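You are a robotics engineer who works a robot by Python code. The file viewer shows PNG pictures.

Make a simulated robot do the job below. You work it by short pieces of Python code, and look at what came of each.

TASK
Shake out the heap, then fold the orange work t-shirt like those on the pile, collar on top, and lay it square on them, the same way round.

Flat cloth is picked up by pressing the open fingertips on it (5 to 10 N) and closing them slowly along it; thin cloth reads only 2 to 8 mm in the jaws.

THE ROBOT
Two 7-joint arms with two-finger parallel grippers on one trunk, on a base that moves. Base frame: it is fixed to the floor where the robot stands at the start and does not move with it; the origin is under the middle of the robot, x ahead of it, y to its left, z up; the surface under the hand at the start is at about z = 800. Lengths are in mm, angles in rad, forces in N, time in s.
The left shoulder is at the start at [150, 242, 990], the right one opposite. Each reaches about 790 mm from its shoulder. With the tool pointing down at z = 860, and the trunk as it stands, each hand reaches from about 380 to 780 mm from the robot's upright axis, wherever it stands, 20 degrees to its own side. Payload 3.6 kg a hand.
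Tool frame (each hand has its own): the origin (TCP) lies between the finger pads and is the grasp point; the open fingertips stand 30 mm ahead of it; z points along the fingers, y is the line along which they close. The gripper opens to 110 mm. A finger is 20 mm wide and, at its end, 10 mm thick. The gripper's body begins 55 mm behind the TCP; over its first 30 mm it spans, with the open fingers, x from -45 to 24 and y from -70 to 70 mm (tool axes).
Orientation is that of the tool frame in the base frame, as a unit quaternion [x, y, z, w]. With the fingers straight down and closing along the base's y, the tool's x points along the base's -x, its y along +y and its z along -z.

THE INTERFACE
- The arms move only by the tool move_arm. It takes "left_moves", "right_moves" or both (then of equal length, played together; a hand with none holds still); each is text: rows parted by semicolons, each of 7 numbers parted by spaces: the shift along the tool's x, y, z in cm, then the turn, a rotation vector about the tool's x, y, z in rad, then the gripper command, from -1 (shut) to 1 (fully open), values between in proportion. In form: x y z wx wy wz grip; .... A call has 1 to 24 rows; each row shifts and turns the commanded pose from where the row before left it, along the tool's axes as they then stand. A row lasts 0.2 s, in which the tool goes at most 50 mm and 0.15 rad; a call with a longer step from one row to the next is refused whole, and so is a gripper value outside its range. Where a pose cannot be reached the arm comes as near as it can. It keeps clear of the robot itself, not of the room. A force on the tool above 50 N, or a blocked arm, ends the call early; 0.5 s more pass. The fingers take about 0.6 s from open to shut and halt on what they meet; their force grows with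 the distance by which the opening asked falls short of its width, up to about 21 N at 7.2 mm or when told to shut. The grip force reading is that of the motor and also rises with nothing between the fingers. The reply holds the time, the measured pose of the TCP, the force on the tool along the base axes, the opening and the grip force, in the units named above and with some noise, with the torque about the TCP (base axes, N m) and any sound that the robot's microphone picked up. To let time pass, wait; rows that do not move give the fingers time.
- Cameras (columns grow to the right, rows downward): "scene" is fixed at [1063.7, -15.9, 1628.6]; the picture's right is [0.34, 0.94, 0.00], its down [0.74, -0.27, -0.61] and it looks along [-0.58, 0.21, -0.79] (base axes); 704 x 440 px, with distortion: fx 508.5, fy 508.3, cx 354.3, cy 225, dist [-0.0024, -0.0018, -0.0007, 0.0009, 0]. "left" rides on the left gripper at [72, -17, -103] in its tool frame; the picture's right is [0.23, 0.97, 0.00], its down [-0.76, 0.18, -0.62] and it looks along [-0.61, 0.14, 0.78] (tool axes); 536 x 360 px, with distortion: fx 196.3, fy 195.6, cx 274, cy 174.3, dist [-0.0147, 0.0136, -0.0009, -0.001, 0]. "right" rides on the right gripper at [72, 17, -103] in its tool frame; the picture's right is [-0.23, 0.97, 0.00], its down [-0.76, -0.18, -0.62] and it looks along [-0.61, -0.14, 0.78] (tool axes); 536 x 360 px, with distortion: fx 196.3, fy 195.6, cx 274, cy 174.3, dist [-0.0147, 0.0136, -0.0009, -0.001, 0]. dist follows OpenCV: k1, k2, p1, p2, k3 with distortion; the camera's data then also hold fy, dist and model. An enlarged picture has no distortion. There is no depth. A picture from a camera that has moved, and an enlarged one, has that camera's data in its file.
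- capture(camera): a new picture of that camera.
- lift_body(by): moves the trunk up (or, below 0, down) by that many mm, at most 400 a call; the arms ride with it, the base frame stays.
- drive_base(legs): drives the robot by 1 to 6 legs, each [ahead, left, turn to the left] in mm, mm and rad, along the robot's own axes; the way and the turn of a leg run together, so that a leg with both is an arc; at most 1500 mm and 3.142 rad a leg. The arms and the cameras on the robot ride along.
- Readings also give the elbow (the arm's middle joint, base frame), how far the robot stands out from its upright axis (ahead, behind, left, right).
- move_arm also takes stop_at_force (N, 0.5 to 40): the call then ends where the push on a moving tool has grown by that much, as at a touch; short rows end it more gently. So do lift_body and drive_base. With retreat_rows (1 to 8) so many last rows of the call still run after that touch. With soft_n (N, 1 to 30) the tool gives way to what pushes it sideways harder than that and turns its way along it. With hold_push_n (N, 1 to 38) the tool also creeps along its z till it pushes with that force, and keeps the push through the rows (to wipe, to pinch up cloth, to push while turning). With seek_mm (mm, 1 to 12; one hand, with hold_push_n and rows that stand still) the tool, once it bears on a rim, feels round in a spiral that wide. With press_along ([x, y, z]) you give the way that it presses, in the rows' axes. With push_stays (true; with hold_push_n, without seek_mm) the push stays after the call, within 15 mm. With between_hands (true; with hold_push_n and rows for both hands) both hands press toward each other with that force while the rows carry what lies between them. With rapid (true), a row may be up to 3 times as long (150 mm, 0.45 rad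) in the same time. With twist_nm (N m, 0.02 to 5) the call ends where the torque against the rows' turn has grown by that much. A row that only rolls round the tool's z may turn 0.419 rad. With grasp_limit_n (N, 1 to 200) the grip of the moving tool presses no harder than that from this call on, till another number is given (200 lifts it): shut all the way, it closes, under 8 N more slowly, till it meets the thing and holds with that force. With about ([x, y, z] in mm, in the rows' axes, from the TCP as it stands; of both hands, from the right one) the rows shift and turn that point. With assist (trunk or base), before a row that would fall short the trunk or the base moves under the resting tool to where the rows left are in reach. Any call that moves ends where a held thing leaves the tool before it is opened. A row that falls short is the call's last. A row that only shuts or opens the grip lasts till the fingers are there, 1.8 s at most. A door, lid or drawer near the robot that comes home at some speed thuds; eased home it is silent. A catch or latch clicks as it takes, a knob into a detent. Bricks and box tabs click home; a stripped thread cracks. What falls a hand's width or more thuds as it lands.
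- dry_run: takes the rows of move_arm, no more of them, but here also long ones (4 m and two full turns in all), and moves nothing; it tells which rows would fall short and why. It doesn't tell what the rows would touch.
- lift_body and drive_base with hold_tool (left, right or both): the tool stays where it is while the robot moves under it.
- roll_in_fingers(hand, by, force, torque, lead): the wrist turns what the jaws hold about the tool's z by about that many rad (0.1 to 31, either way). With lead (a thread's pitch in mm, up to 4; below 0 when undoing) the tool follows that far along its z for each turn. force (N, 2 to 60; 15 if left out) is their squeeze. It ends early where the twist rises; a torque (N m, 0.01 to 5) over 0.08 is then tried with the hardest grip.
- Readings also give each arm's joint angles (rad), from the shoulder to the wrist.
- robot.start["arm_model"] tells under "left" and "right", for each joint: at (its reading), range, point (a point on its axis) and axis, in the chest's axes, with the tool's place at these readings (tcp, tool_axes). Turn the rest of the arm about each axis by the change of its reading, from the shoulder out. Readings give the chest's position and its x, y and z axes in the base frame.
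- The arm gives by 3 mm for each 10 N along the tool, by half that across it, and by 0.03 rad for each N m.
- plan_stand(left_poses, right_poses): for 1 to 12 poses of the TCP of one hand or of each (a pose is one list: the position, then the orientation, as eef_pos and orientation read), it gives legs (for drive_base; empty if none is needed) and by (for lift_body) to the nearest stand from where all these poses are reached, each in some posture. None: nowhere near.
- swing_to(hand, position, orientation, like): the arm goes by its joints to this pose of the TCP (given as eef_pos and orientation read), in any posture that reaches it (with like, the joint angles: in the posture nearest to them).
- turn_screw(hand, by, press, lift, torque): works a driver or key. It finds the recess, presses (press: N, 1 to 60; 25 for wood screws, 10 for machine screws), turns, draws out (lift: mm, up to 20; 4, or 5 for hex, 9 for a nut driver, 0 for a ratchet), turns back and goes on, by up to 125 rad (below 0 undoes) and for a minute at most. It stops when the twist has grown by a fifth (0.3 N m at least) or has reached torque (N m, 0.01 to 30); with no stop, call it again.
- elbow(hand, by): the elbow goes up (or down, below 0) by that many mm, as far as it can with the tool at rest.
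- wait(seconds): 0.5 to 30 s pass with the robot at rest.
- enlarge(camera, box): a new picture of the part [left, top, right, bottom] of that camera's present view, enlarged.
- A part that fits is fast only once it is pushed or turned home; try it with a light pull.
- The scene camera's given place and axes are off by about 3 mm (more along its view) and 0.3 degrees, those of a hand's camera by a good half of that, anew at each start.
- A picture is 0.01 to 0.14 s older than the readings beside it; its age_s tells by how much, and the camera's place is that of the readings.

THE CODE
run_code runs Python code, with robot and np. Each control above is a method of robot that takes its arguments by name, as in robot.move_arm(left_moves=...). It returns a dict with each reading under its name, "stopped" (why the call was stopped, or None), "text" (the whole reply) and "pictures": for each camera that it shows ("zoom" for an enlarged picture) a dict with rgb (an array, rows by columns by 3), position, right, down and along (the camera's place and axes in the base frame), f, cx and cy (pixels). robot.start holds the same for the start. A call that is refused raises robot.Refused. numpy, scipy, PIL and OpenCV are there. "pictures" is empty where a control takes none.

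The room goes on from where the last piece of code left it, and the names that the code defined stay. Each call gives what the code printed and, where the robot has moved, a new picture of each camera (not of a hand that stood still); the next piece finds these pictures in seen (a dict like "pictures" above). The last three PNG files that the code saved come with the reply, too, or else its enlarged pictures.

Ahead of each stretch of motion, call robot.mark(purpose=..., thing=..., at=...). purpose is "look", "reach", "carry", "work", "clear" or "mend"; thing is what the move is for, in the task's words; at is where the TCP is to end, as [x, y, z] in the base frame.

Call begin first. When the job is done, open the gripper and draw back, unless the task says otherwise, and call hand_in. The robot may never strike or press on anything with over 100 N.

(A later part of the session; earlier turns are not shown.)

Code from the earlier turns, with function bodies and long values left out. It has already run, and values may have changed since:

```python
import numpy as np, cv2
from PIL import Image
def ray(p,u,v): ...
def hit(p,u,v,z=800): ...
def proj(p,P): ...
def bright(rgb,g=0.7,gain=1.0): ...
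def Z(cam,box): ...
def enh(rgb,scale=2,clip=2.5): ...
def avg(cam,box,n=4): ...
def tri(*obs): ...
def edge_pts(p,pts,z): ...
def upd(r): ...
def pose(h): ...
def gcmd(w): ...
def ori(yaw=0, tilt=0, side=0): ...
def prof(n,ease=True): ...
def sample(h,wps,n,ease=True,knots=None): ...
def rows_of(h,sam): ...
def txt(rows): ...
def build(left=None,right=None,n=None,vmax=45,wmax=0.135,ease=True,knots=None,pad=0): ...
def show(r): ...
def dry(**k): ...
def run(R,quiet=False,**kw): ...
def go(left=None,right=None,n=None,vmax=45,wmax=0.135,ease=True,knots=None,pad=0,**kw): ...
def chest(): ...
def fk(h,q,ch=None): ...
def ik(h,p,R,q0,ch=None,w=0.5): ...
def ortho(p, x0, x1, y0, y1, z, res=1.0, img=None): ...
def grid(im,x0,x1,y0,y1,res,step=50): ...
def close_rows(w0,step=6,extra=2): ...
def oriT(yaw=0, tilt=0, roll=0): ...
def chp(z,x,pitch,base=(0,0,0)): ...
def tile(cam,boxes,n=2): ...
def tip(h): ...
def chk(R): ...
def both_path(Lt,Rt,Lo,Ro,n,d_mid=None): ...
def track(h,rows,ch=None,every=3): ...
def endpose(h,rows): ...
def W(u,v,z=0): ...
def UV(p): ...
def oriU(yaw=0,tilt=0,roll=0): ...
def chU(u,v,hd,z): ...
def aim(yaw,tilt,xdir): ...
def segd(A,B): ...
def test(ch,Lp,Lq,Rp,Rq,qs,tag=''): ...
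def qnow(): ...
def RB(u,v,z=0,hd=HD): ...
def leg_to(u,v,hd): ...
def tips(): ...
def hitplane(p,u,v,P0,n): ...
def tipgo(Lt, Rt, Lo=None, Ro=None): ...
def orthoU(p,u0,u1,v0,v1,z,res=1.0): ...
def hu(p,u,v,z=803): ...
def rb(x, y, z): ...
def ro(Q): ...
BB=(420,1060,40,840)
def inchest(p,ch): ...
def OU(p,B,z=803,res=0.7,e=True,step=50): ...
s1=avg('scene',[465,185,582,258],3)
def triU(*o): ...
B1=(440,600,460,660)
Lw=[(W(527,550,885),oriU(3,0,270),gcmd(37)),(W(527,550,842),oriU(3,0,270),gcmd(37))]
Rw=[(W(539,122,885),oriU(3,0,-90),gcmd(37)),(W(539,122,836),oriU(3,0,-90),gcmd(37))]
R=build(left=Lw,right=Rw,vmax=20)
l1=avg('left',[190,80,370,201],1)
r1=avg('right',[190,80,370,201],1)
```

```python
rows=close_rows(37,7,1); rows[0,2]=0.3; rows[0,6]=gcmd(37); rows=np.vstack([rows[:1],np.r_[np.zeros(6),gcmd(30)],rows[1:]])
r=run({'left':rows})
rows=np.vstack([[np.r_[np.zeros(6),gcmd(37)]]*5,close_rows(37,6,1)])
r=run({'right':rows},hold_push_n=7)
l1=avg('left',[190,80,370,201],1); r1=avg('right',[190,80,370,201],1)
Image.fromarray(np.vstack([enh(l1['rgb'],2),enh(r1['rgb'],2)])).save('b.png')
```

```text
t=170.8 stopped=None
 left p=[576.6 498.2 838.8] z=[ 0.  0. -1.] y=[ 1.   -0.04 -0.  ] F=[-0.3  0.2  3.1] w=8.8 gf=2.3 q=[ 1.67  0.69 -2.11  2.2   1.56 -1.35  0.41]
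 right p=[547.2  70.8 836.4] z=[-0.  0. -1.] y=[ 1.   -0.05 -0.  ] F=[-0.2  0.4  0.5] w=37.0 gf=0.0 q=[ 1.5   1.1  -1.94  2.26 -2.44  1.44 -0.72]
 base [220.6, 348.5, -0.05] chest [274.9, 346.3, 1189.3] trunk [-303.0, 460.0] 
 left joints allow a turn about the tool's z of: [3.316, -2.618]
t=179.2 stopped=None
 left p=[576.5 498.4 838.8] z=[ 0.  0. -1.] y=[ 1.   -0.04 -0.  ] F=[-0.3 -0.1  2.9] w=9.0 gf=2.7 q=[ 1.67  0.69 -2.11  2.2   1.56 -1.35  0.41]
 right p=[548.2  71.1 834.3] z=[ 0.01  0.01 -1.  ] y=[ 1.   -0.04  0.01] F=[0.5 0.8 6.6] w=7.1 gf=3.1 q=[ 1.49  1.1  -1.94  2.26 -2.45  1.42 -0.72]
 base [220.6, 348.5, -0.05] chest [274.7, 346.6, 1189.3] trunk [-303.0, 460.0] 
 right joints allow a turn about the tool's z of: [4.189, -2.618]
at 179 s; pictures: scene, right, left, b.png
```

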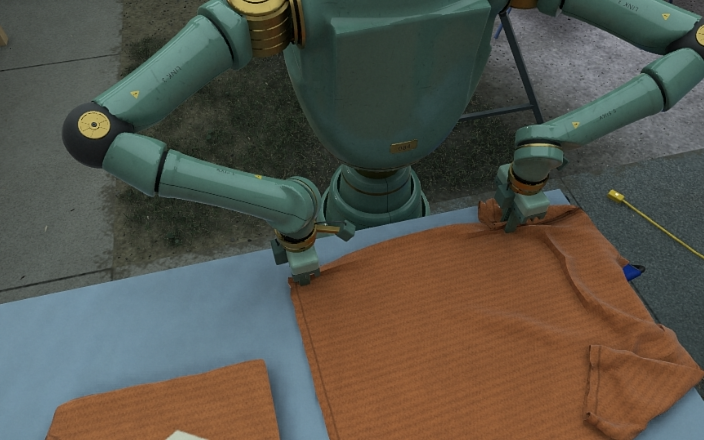

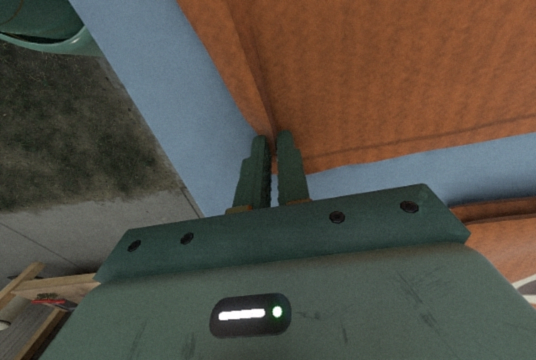

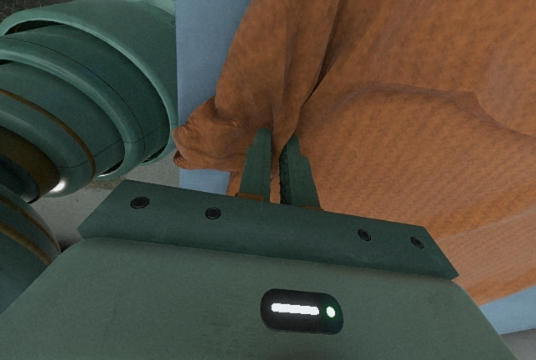

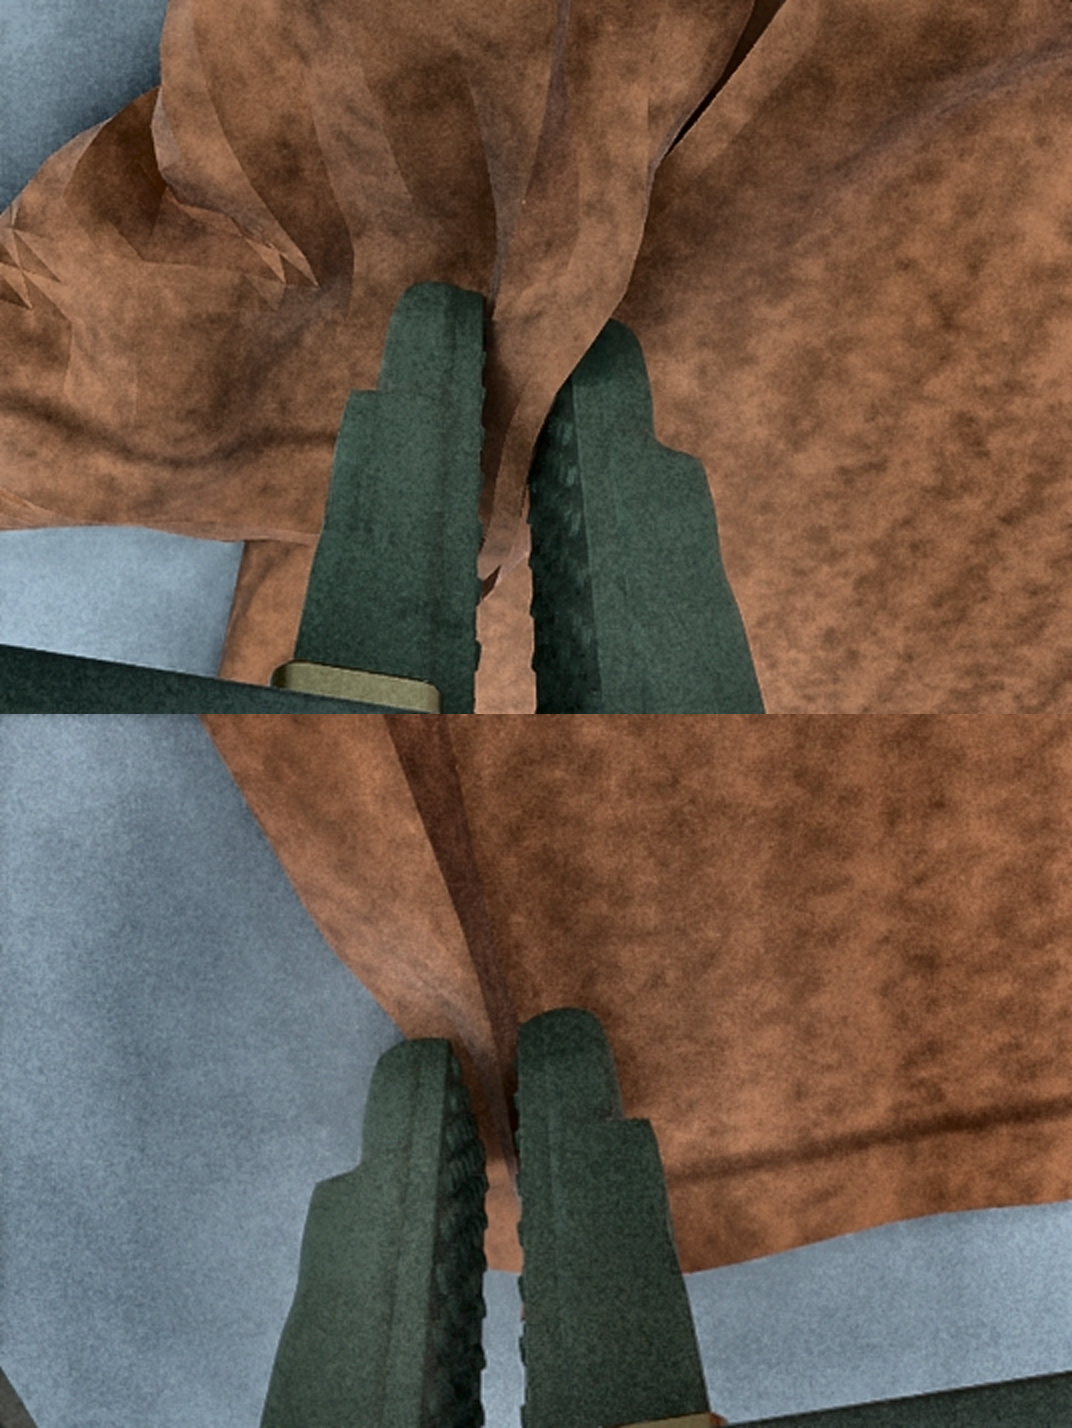

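```python
Lw=[(W(540,560,895),oriU(3,0,270))]; Rw=[(W(560,122,875),oriU(3,0,-90))]
R=build(left=Lw,right=Rw,vmax=15)
robot.mark(purpose='work',thing='fold the near side of the orange t-shirt onto its back',at=list(W(758,605,845)))
r=run(R)
l1=avg('left',[150,40,390,201],1); s1=avg('scene',[440,150,620,263],1)
Image.fromarray(np.vstack([enh(l1['rgb'],2.627),enh(s1['rgb'],2)[:,:1408]])[:, :1408]).save('b.png')
```

```text
t=180.8 stopped=None
 left p=[590.4 506.2 894. ] z=[ 0.  0. -1.] y=[ 1.   -0.04  0.  ] F=[ 0.1 -0.5 -0.3] w=5.6 gf=18.9 q=[ 1.82  0.75 -2.07  2.25  1.75 -1.41  0.35]
 right p=[568.5  69.1 871.9] z=[-0. -0. -1.] y=[ 1.   -0.04 -0.  ] F=[-0.5  0.8  0. ] w=2.9 gf=20.4 q=[ 1.59  1.1  -1.9   2.25 -2.35  1.52 -0.81]
 base [220.6, 348.5, -0.05] chest [275.1, 346.3, 1189.3] trunk [-303.0, 460.0] 
 left joints allow a turn about the tool's z of: [3.316, -2.618] | right joints allow a turn about the tool's z of: [4.363, -2.443]
at 181 s; pictures: scene, right, left, b.png
```

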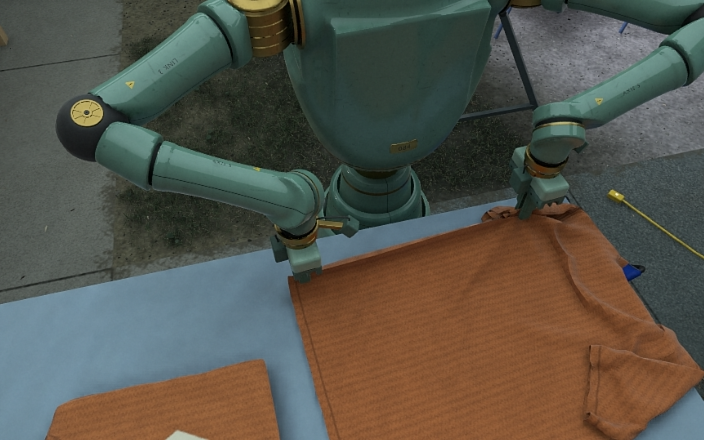

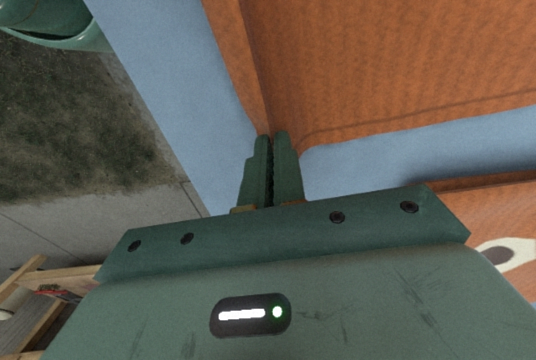

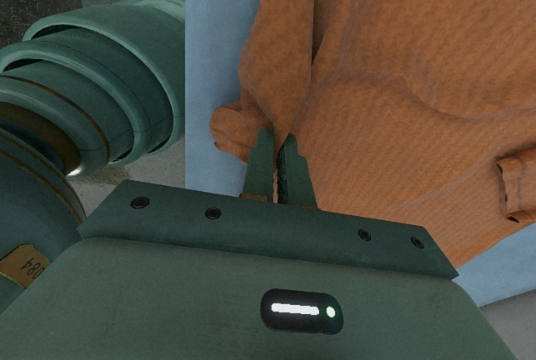

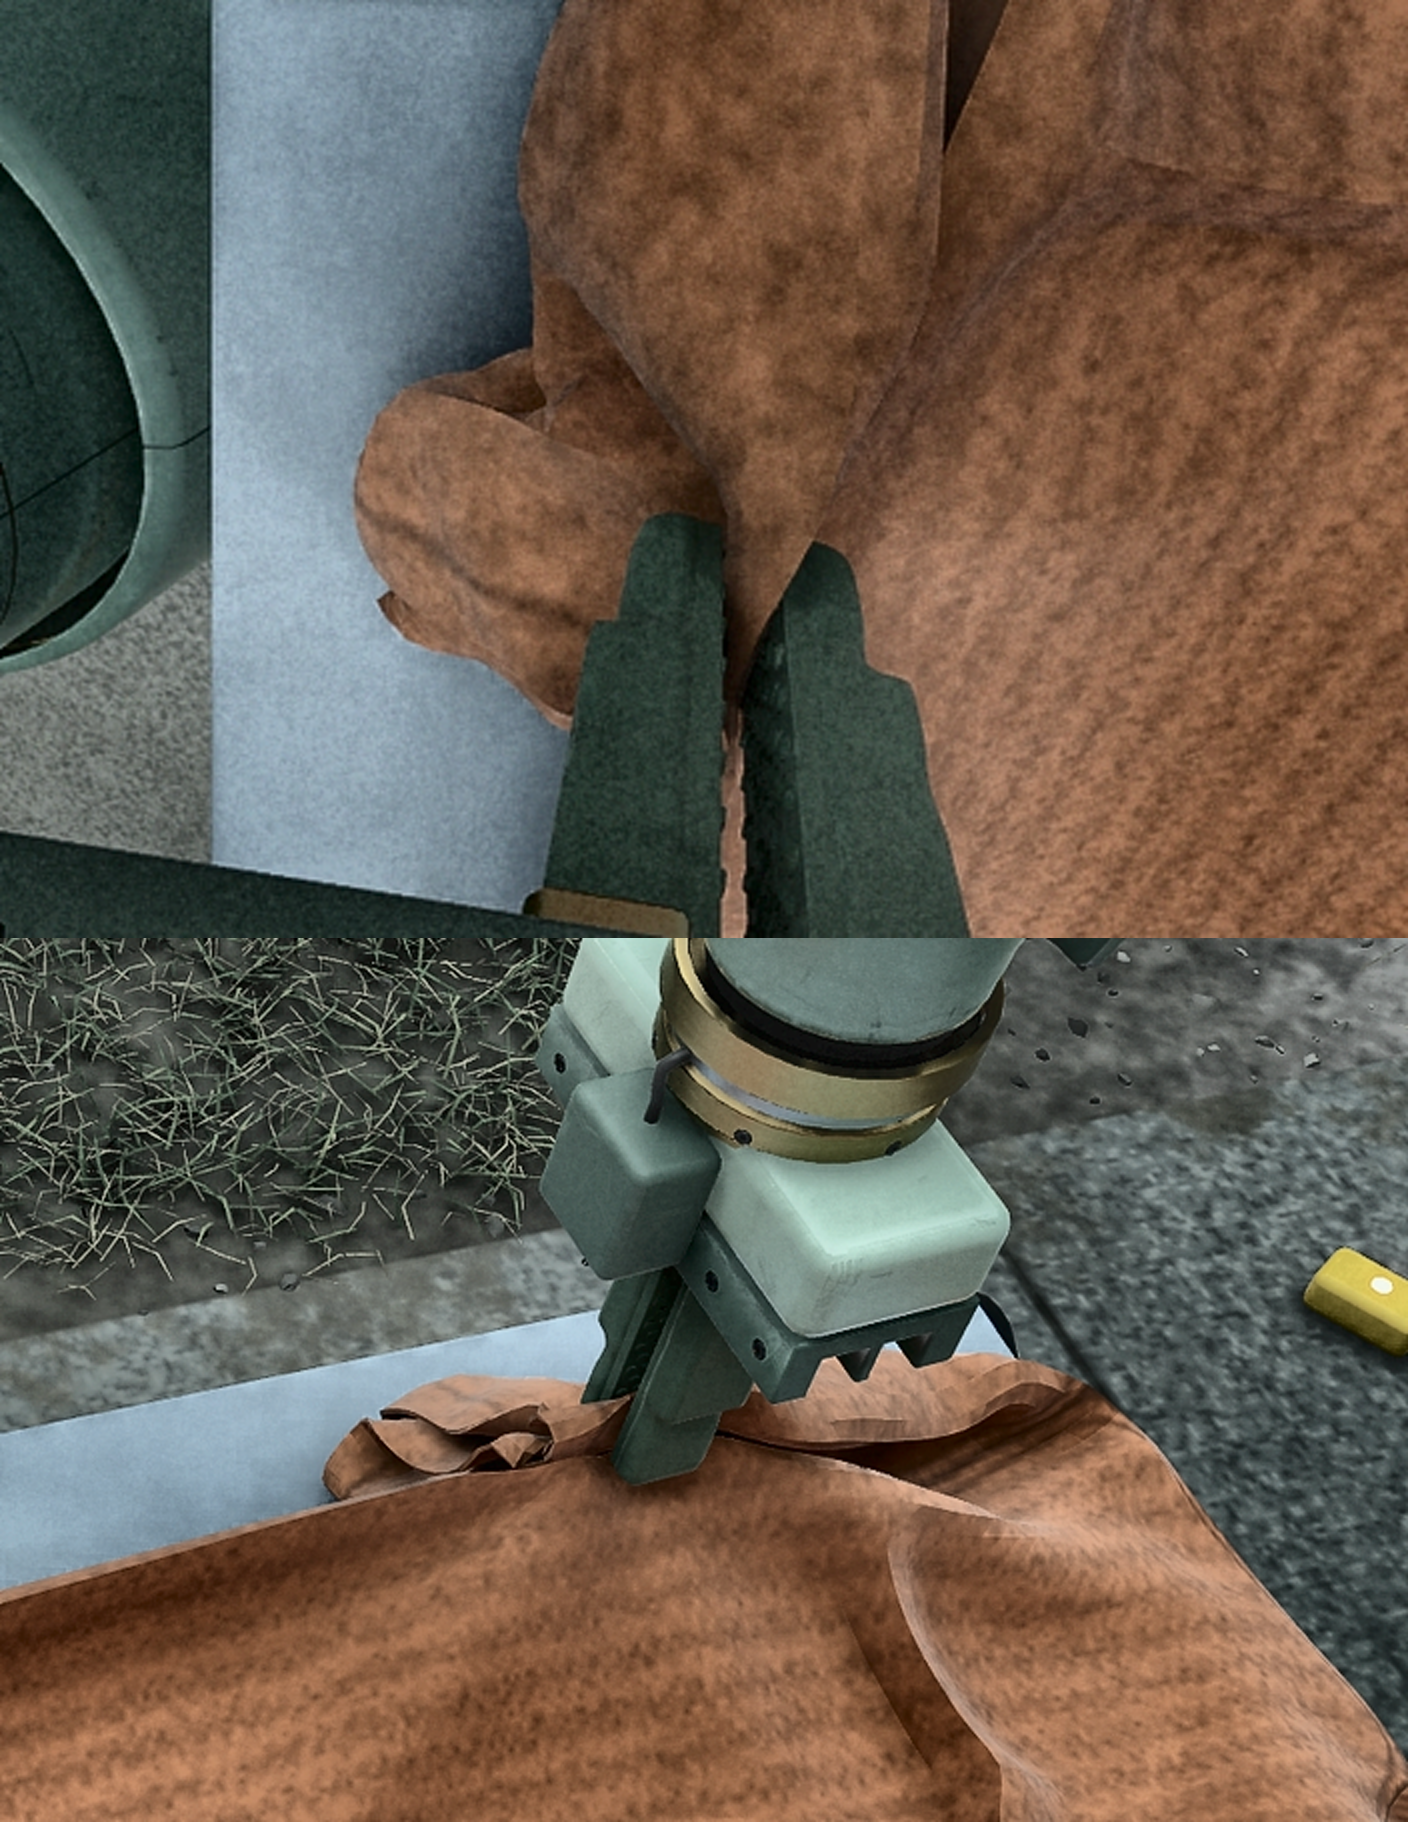

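```python
robot.mark(purpose='mend',thing='back panel caught with the near sleeve',at=list(W(512,552,851)))
R=build(left=[(W(512,552,851),oriU(3,0,270))],vmax=15)
R['left']=np.vstack([R['left'],np.r_[np.zeros(6),gcmd(30)],np.r_[np.zeros(6),gcmd(30)]])
r=run(R)
l1=avg('left',[170,60,380,201],1); s1=avg('scene',[440,160,600,260],1)
Image.fromarray(np.vstack([enh(l1['rgb'],2.627)[:,:1408],enh(s1['rgb'],2)[:,:1408]])).save('b.png')
```

```text
t=182.6 stopped=None
 left p=[562.2 501.6 850.8] z=[-0.  0. -1.] y=[ 1.   -0.04 -0.  ] F=[0.  0.1 0.5] w=29.5 gf=0.1 q=[ 1.7   0.72 -2.12  2.27  1.57 -1.37  0.45]
 right p=[568.4  69.1 872. ] z=[-0. -0. -1.] y=[ 1.   -0.04 -0.  ] F=[-0.3  0.5 -0.1] w=2.9 gf=21.0 q=[ 1.59  1.1  -1.9   2.25 -2.35  1.52 -0.82]
 base [220.6, 348.5, -0.05] chest [275.1, 346.4, 1189.3] trunk [-303.0, 460.0] 
 left joints allow a turn about the tool's z of: [3.491, -2.443]
at 183 s; pictures: scene, left, b.png
```

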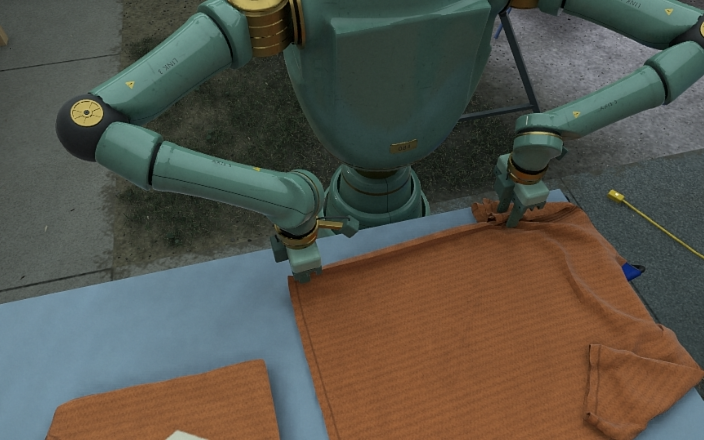

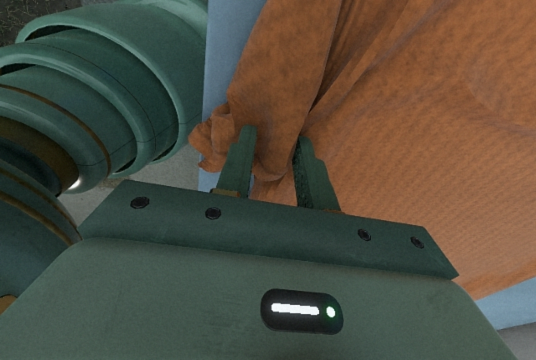

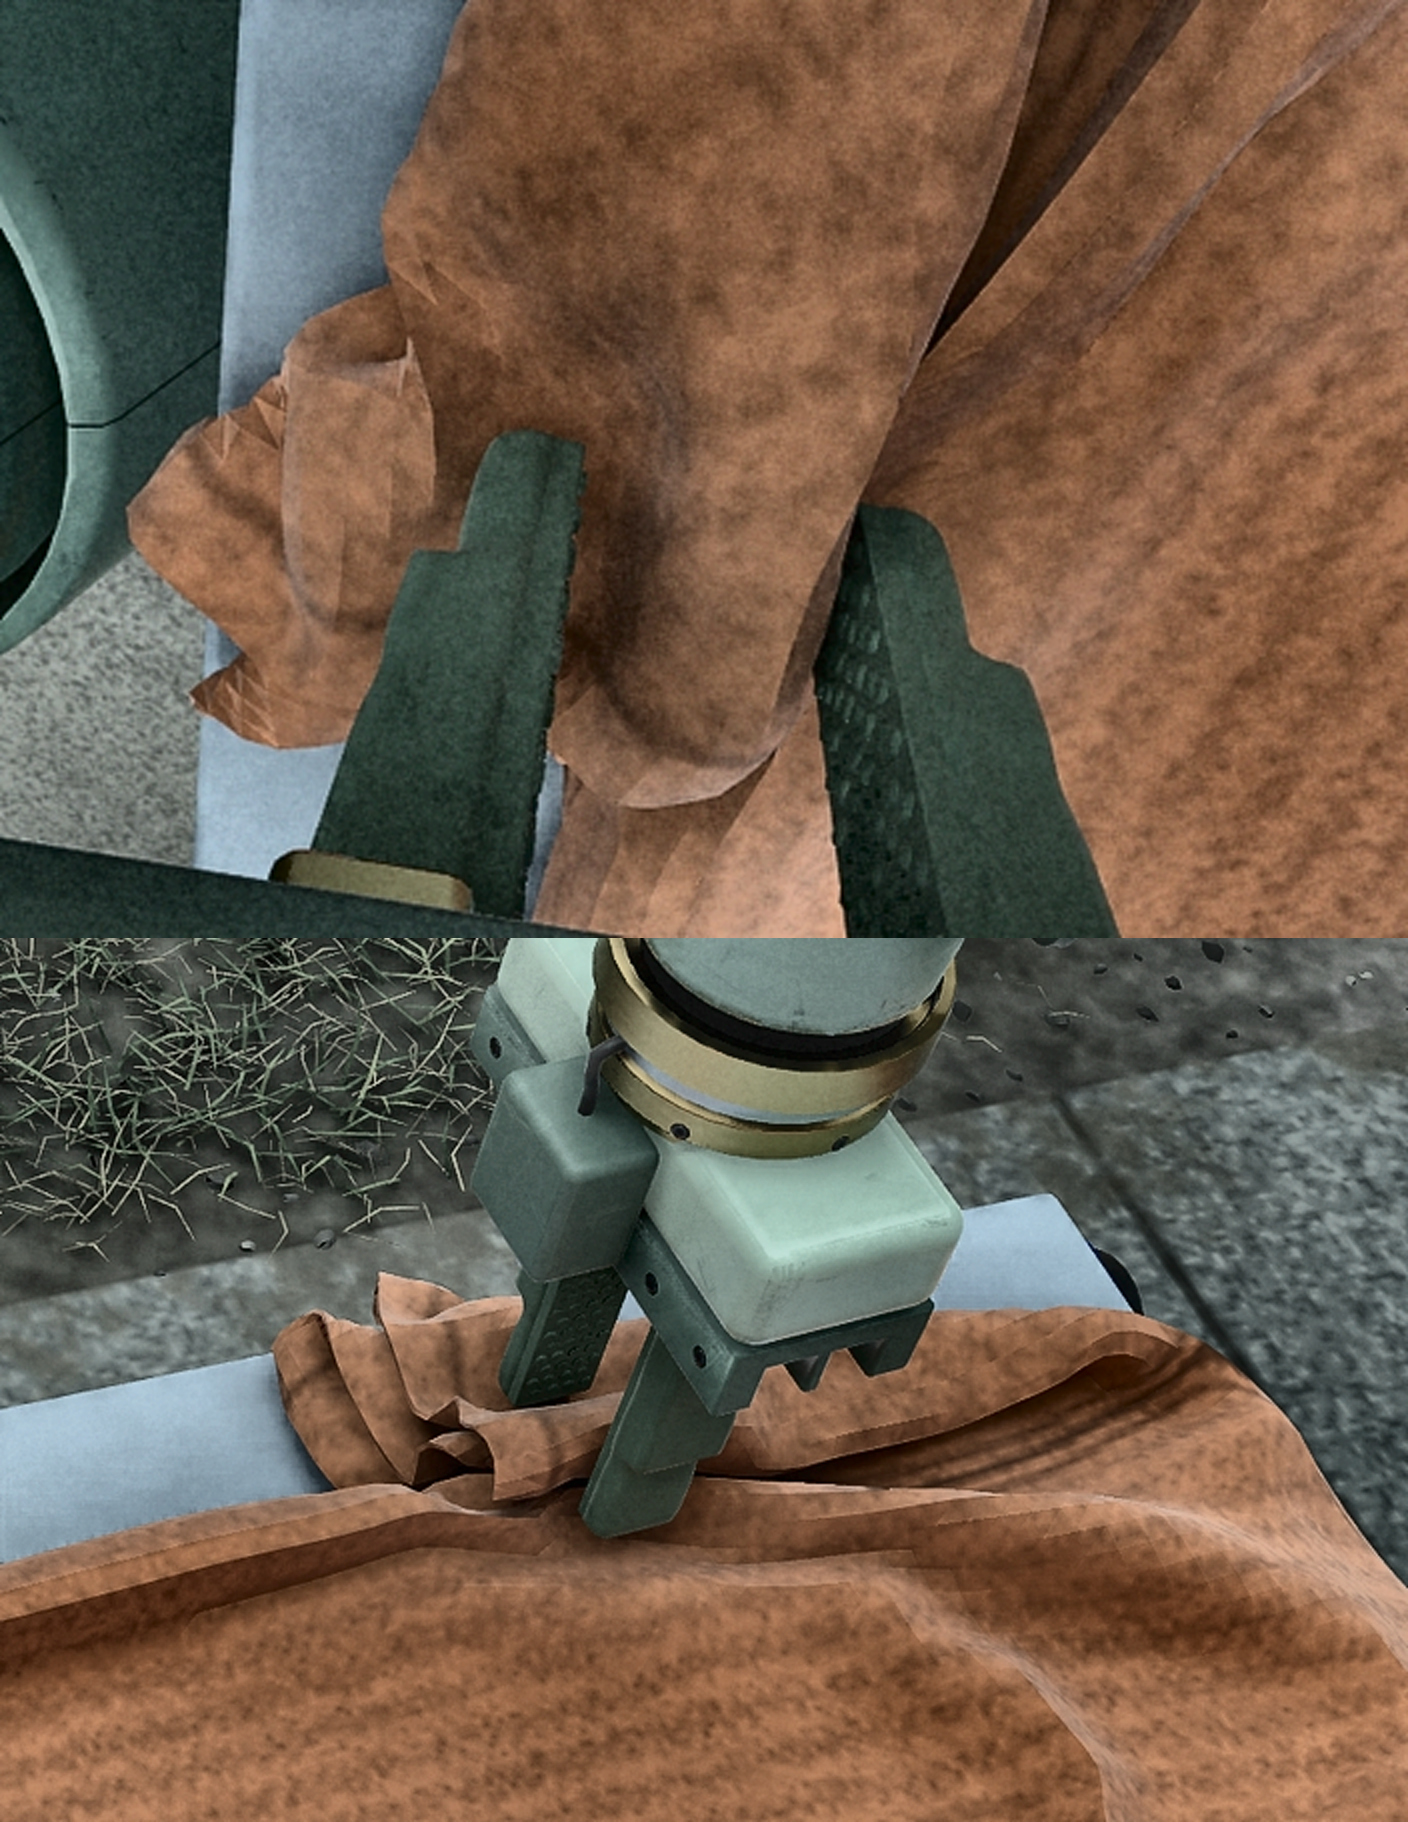

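```python
rows=np.array([np.r_[0,0,-0.5,0,0,0,gcmd(30)],np.r_[np.zeros(6),gcmd(18)],np.r_[np.zeros(6),gcmd(9)],np.r_[np.zeros(6),-1],np.r_[np.zeros(6),-1]])
r=run({'left':rows})
l1=avg('left',[170,60,380,201],1); s1=avg('scene',[440,160,600,260],1)
Image.fromarray(np.vstack([enh(l1['rgb'],2.627)[:,:1408],enh(s1['rgb'],2)[:,:1408]])).save('b.png')
```

```text
t=184.5 stopped=None
 left p=[561.9 502.  855.7] z=[-0.  0. -1.] y=[ 1.   -0.03 -0.  ] F=[-0.1 -0.2  0.4] w=4.2 gf=19.7 q=[ 1.71  0.72 -2.12  2.28  1.58 -1.38  0.46]
 right p=[568.4  69.1 872. ] z=[-0. -0. -1.] y=[ 1.   -0.04 -0.  ] F=[-0.5  0.7  0.2] w=2.9 gf=20.6 q=[ 1.59  1.1  -1.9   2.25 -2.35  1.52 -0.82]
 base [220.6, 348.5, -0.05] chest [275.1, 346.4, 1189.3] trunk [-303.0, 460.0] 
 left joints allow a turn about the tool's z of: [3.316, -2.443]
at 185 s; pictures: scene, left, b.png
```

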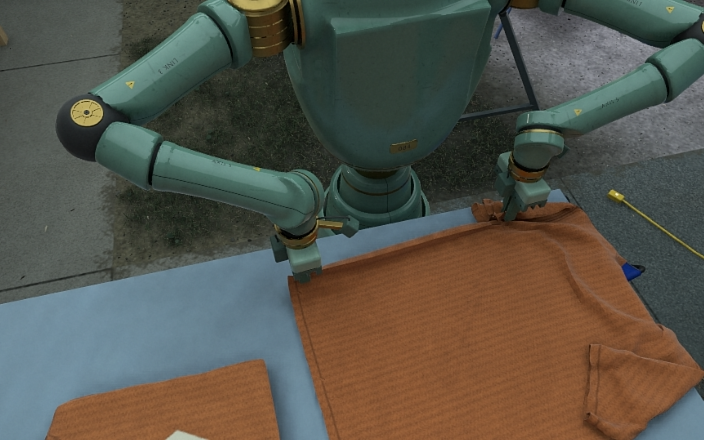

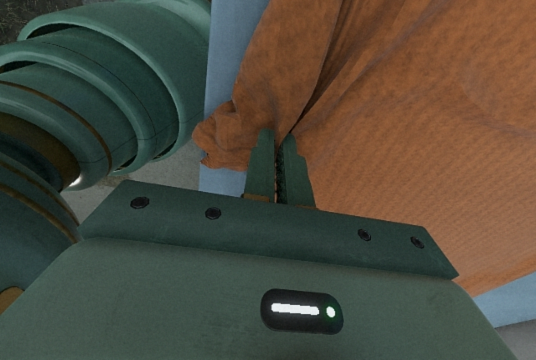

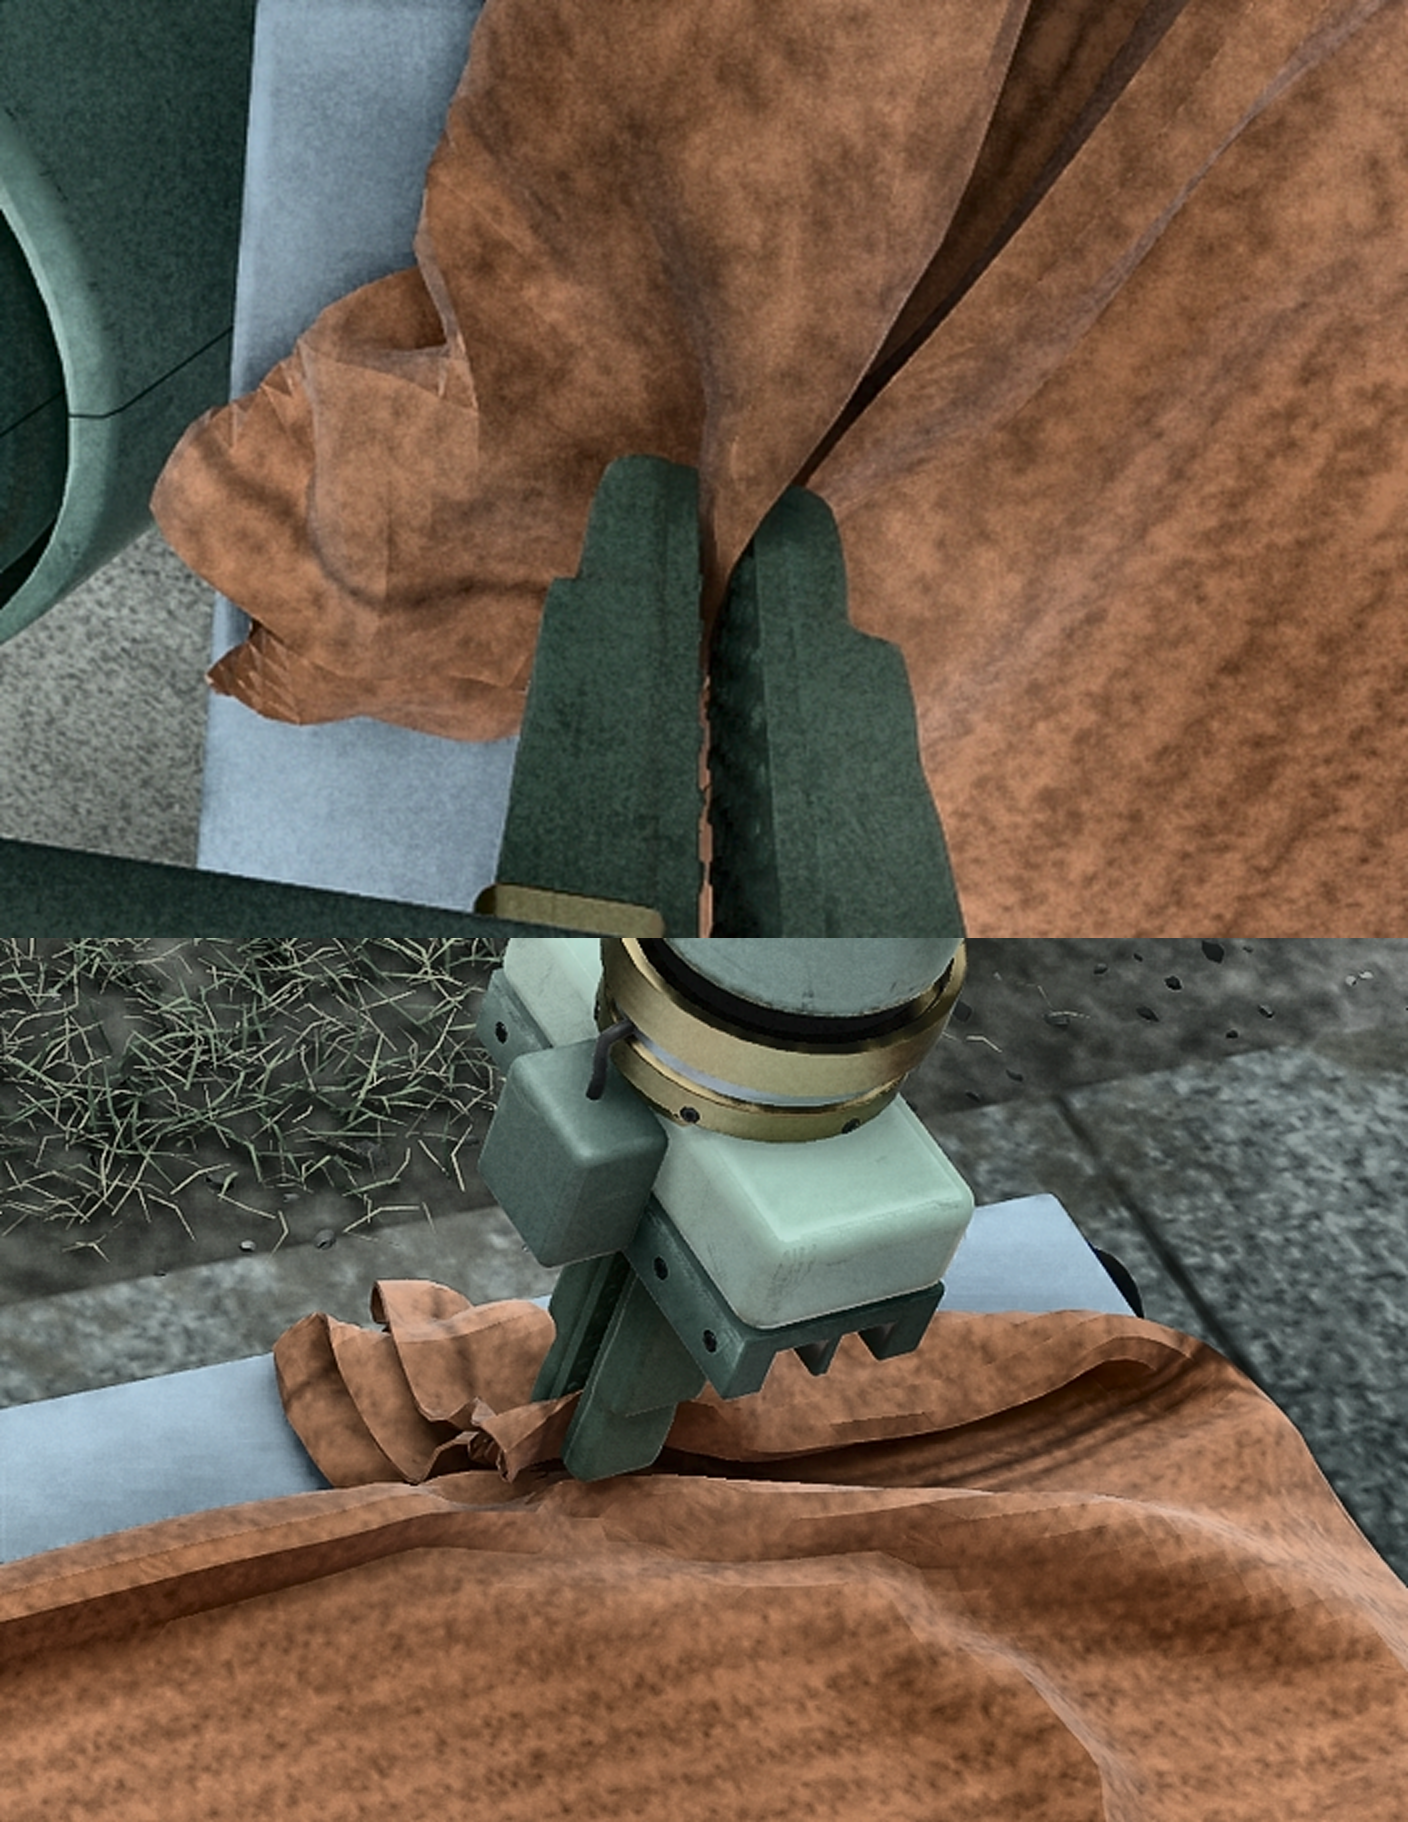

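```python
def tp(u,v,z,Q,g=None):   # very fingertip at (u,v,z) in table coordinates
    return (W(u,v,z)-Q.apply([0,0,30]),Q,g)
Lw=[tp(535,590,915,oriU(3,0,270)),tp(605,628,950,oriU(3,-5,270)),tp(695,640,910,oriU(3,-15,270)),tp(750,640,845,oriU(3,-22,270))]
Rw=[tp(575,122,858,oriU(3,0,-90)),tp(615,122,872,oriU(3,-6,-90)),tp(660,123,860,oriU(3,-15,-90)),tp(688,124,828,oriU(3,-22,-90))]
R=build(left=Lw,right=Rw,vmax=22,knots=[1,2,3,3.8])
if chk(R):
    robot.mark(purpose='work',thing='fold the near side of the orange t-shirt onto its back',at=list(Lw[-1][0]))
    r=run(R)
s1=avg('scene',[270,169,704,440],2); Image.fromarray(OU(s1,BB,810,0.6)).save('a.png')
```

```text
rows 23 {'left': (np.float64(2.2), np.float64(0.033)), 'right': (np.float64(1.1), np.float64(0.03))}
every row is in reach
t=190.4 stopped=None
 left p=[818.6 563.8 874.1] z=[-0.37  0.02 -0.93] y=[ 0.93 -0.05 -0.37] F=[-0.6 -1.7  0.4] w=4.1 gf=19.3 q=[ 1.54  0.2  -1.82  0.42  2.52 -2.04 -0.68]
 right p=[708.2  57.8 855.3] z=[-0.37  0.02 -0.93] y=[ 0.93 -0.04 -0.37] F=[-0.2  1.5  0.3] w=2.9 gf=20.9 q=[ 1.59  0.63 -1.89  1.26 -1.88  1.78 -1.54]
 base [220.6, 348.5, -0.05] chest [275.2, 346.2, 1189.8] trunk [-303.0, 460.0] 
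 left joints allow a turn about the tool's z of: [2.443, -3.84] | right joints allow a turn about the tool's z of: [4.887, -1.396]
at 191 s; pictures: scene, right, left, a.png
```

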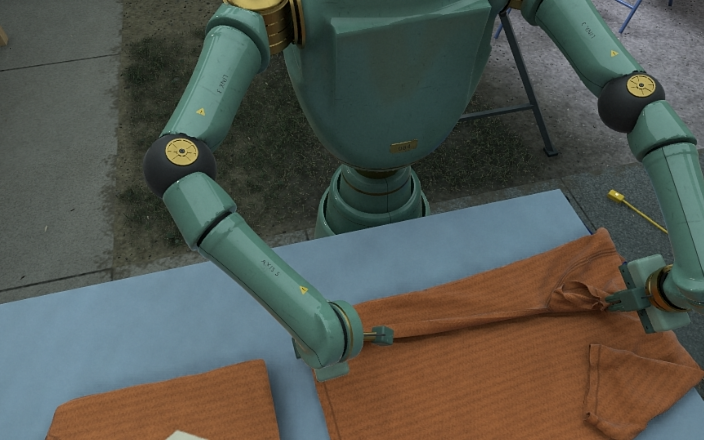

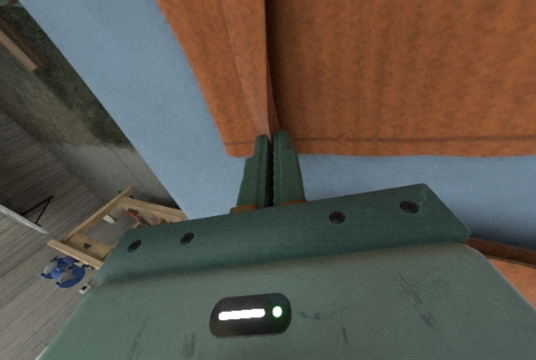

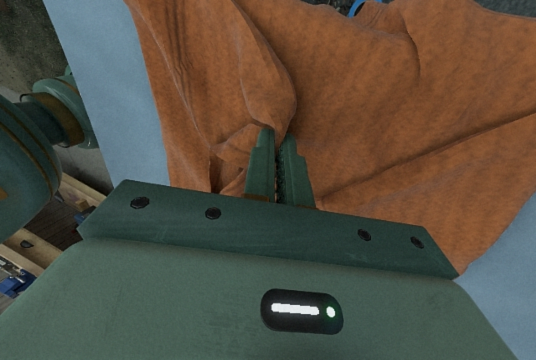

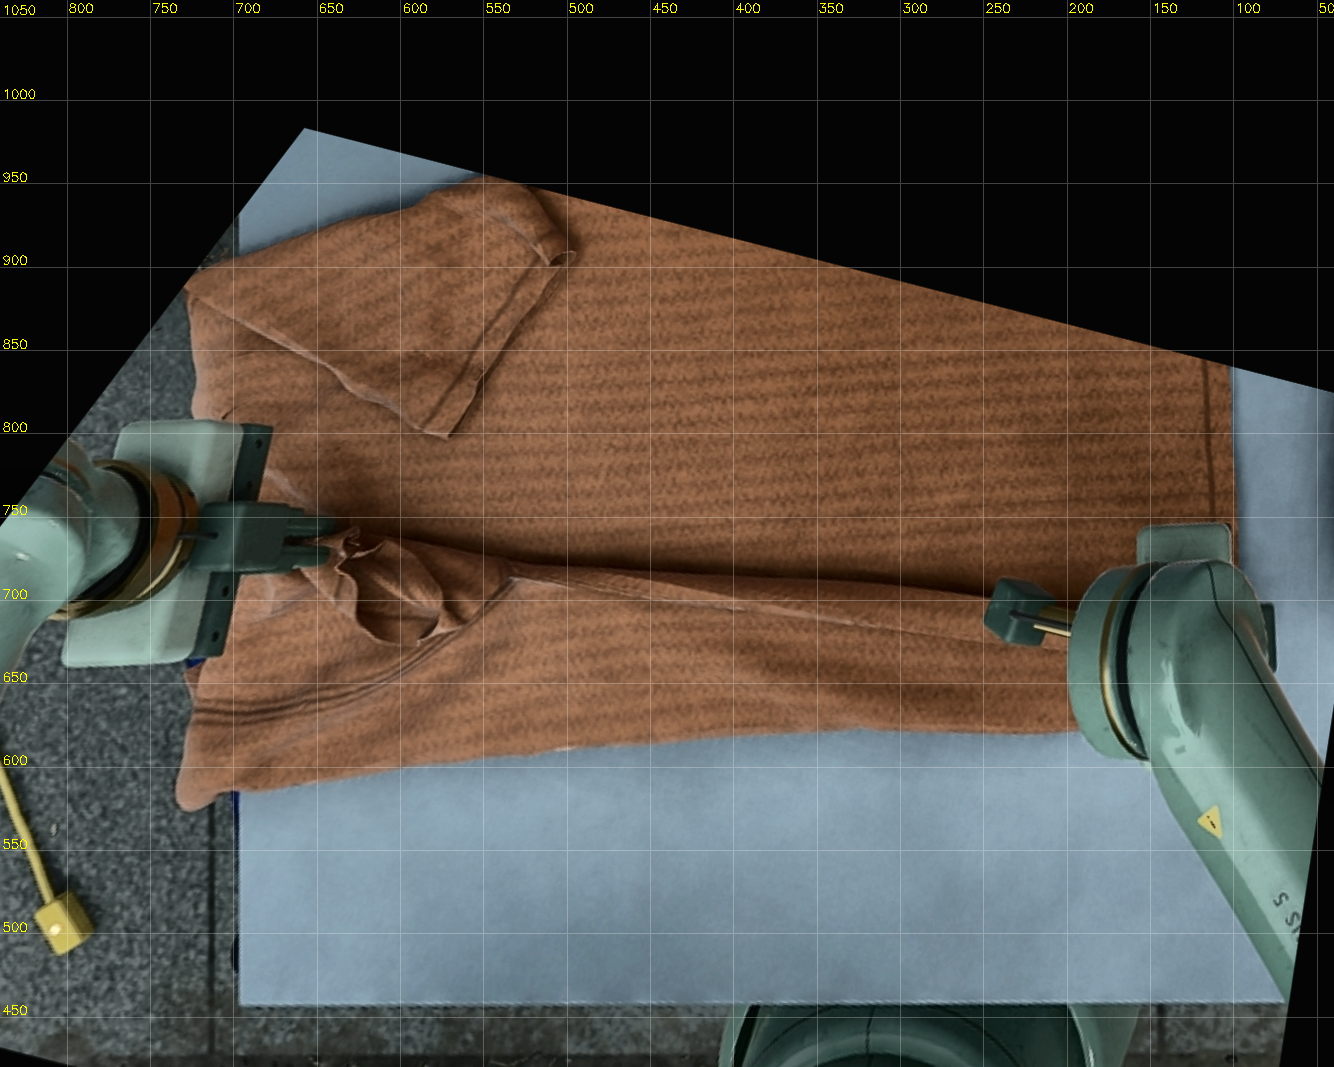

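```python
Lw=[tp(748,622,820,oriU(3,-14,270))]; Rw=[tp(686,126,812,oriU(3,-22,-90))]
R=build(left=Lw,right=Rw,vmax=10)
if chk(R): r=run(R)
s1=avg('scene',[270,169,704,440],2); Image.fromarray(OU(s1,BB,810,0.6)).save('a.png')
r1=avg('right',[150,0,410,175],1); Image.fromarray(OU(r1,(560,800,40,280),808,0.3,step=20)).save('b.png')
```

```text
rows 5 {'left': (np.float64(0.8), np.float64(0.033)), 'right': (np.float64(0.4), np.float64(0.002))}
every row is in reach
t=192.1 stopped=None
 left p=[810.7 549.5 849.7] z=[-0.24  0.01 -0.97] y=[ 0.97 -0.04 -0.24] F=[0. 0. 1.] w=4.1 gf=19.0 q=[ 1.52  0.36 -1.77  0.83  2.28 -1.77 -0.56]
 right p=[705.7  61.2 841. ] z=[-0.38  0.01 -0.93] y=[ 0.92 -0.04 -0.38] F=[-0.2  1.1  3.4] w=2.9 gf=20.3 q=[ 1.56  0.61 -1.89  1.23 -1.88  1.77 -1.55]
 base [220.6, 348.5, -0.05] chest [274.9, 346.7, 1189.4] trunk [-303.0, 460.0] 
 left joints allow a turn about the tool's z of: [2.443, -3.84] | right joints allow a turn about the tool's z of: [4.887, -1.396]
at 192 s; pictures: scene, right, left, a.png, b.png
```

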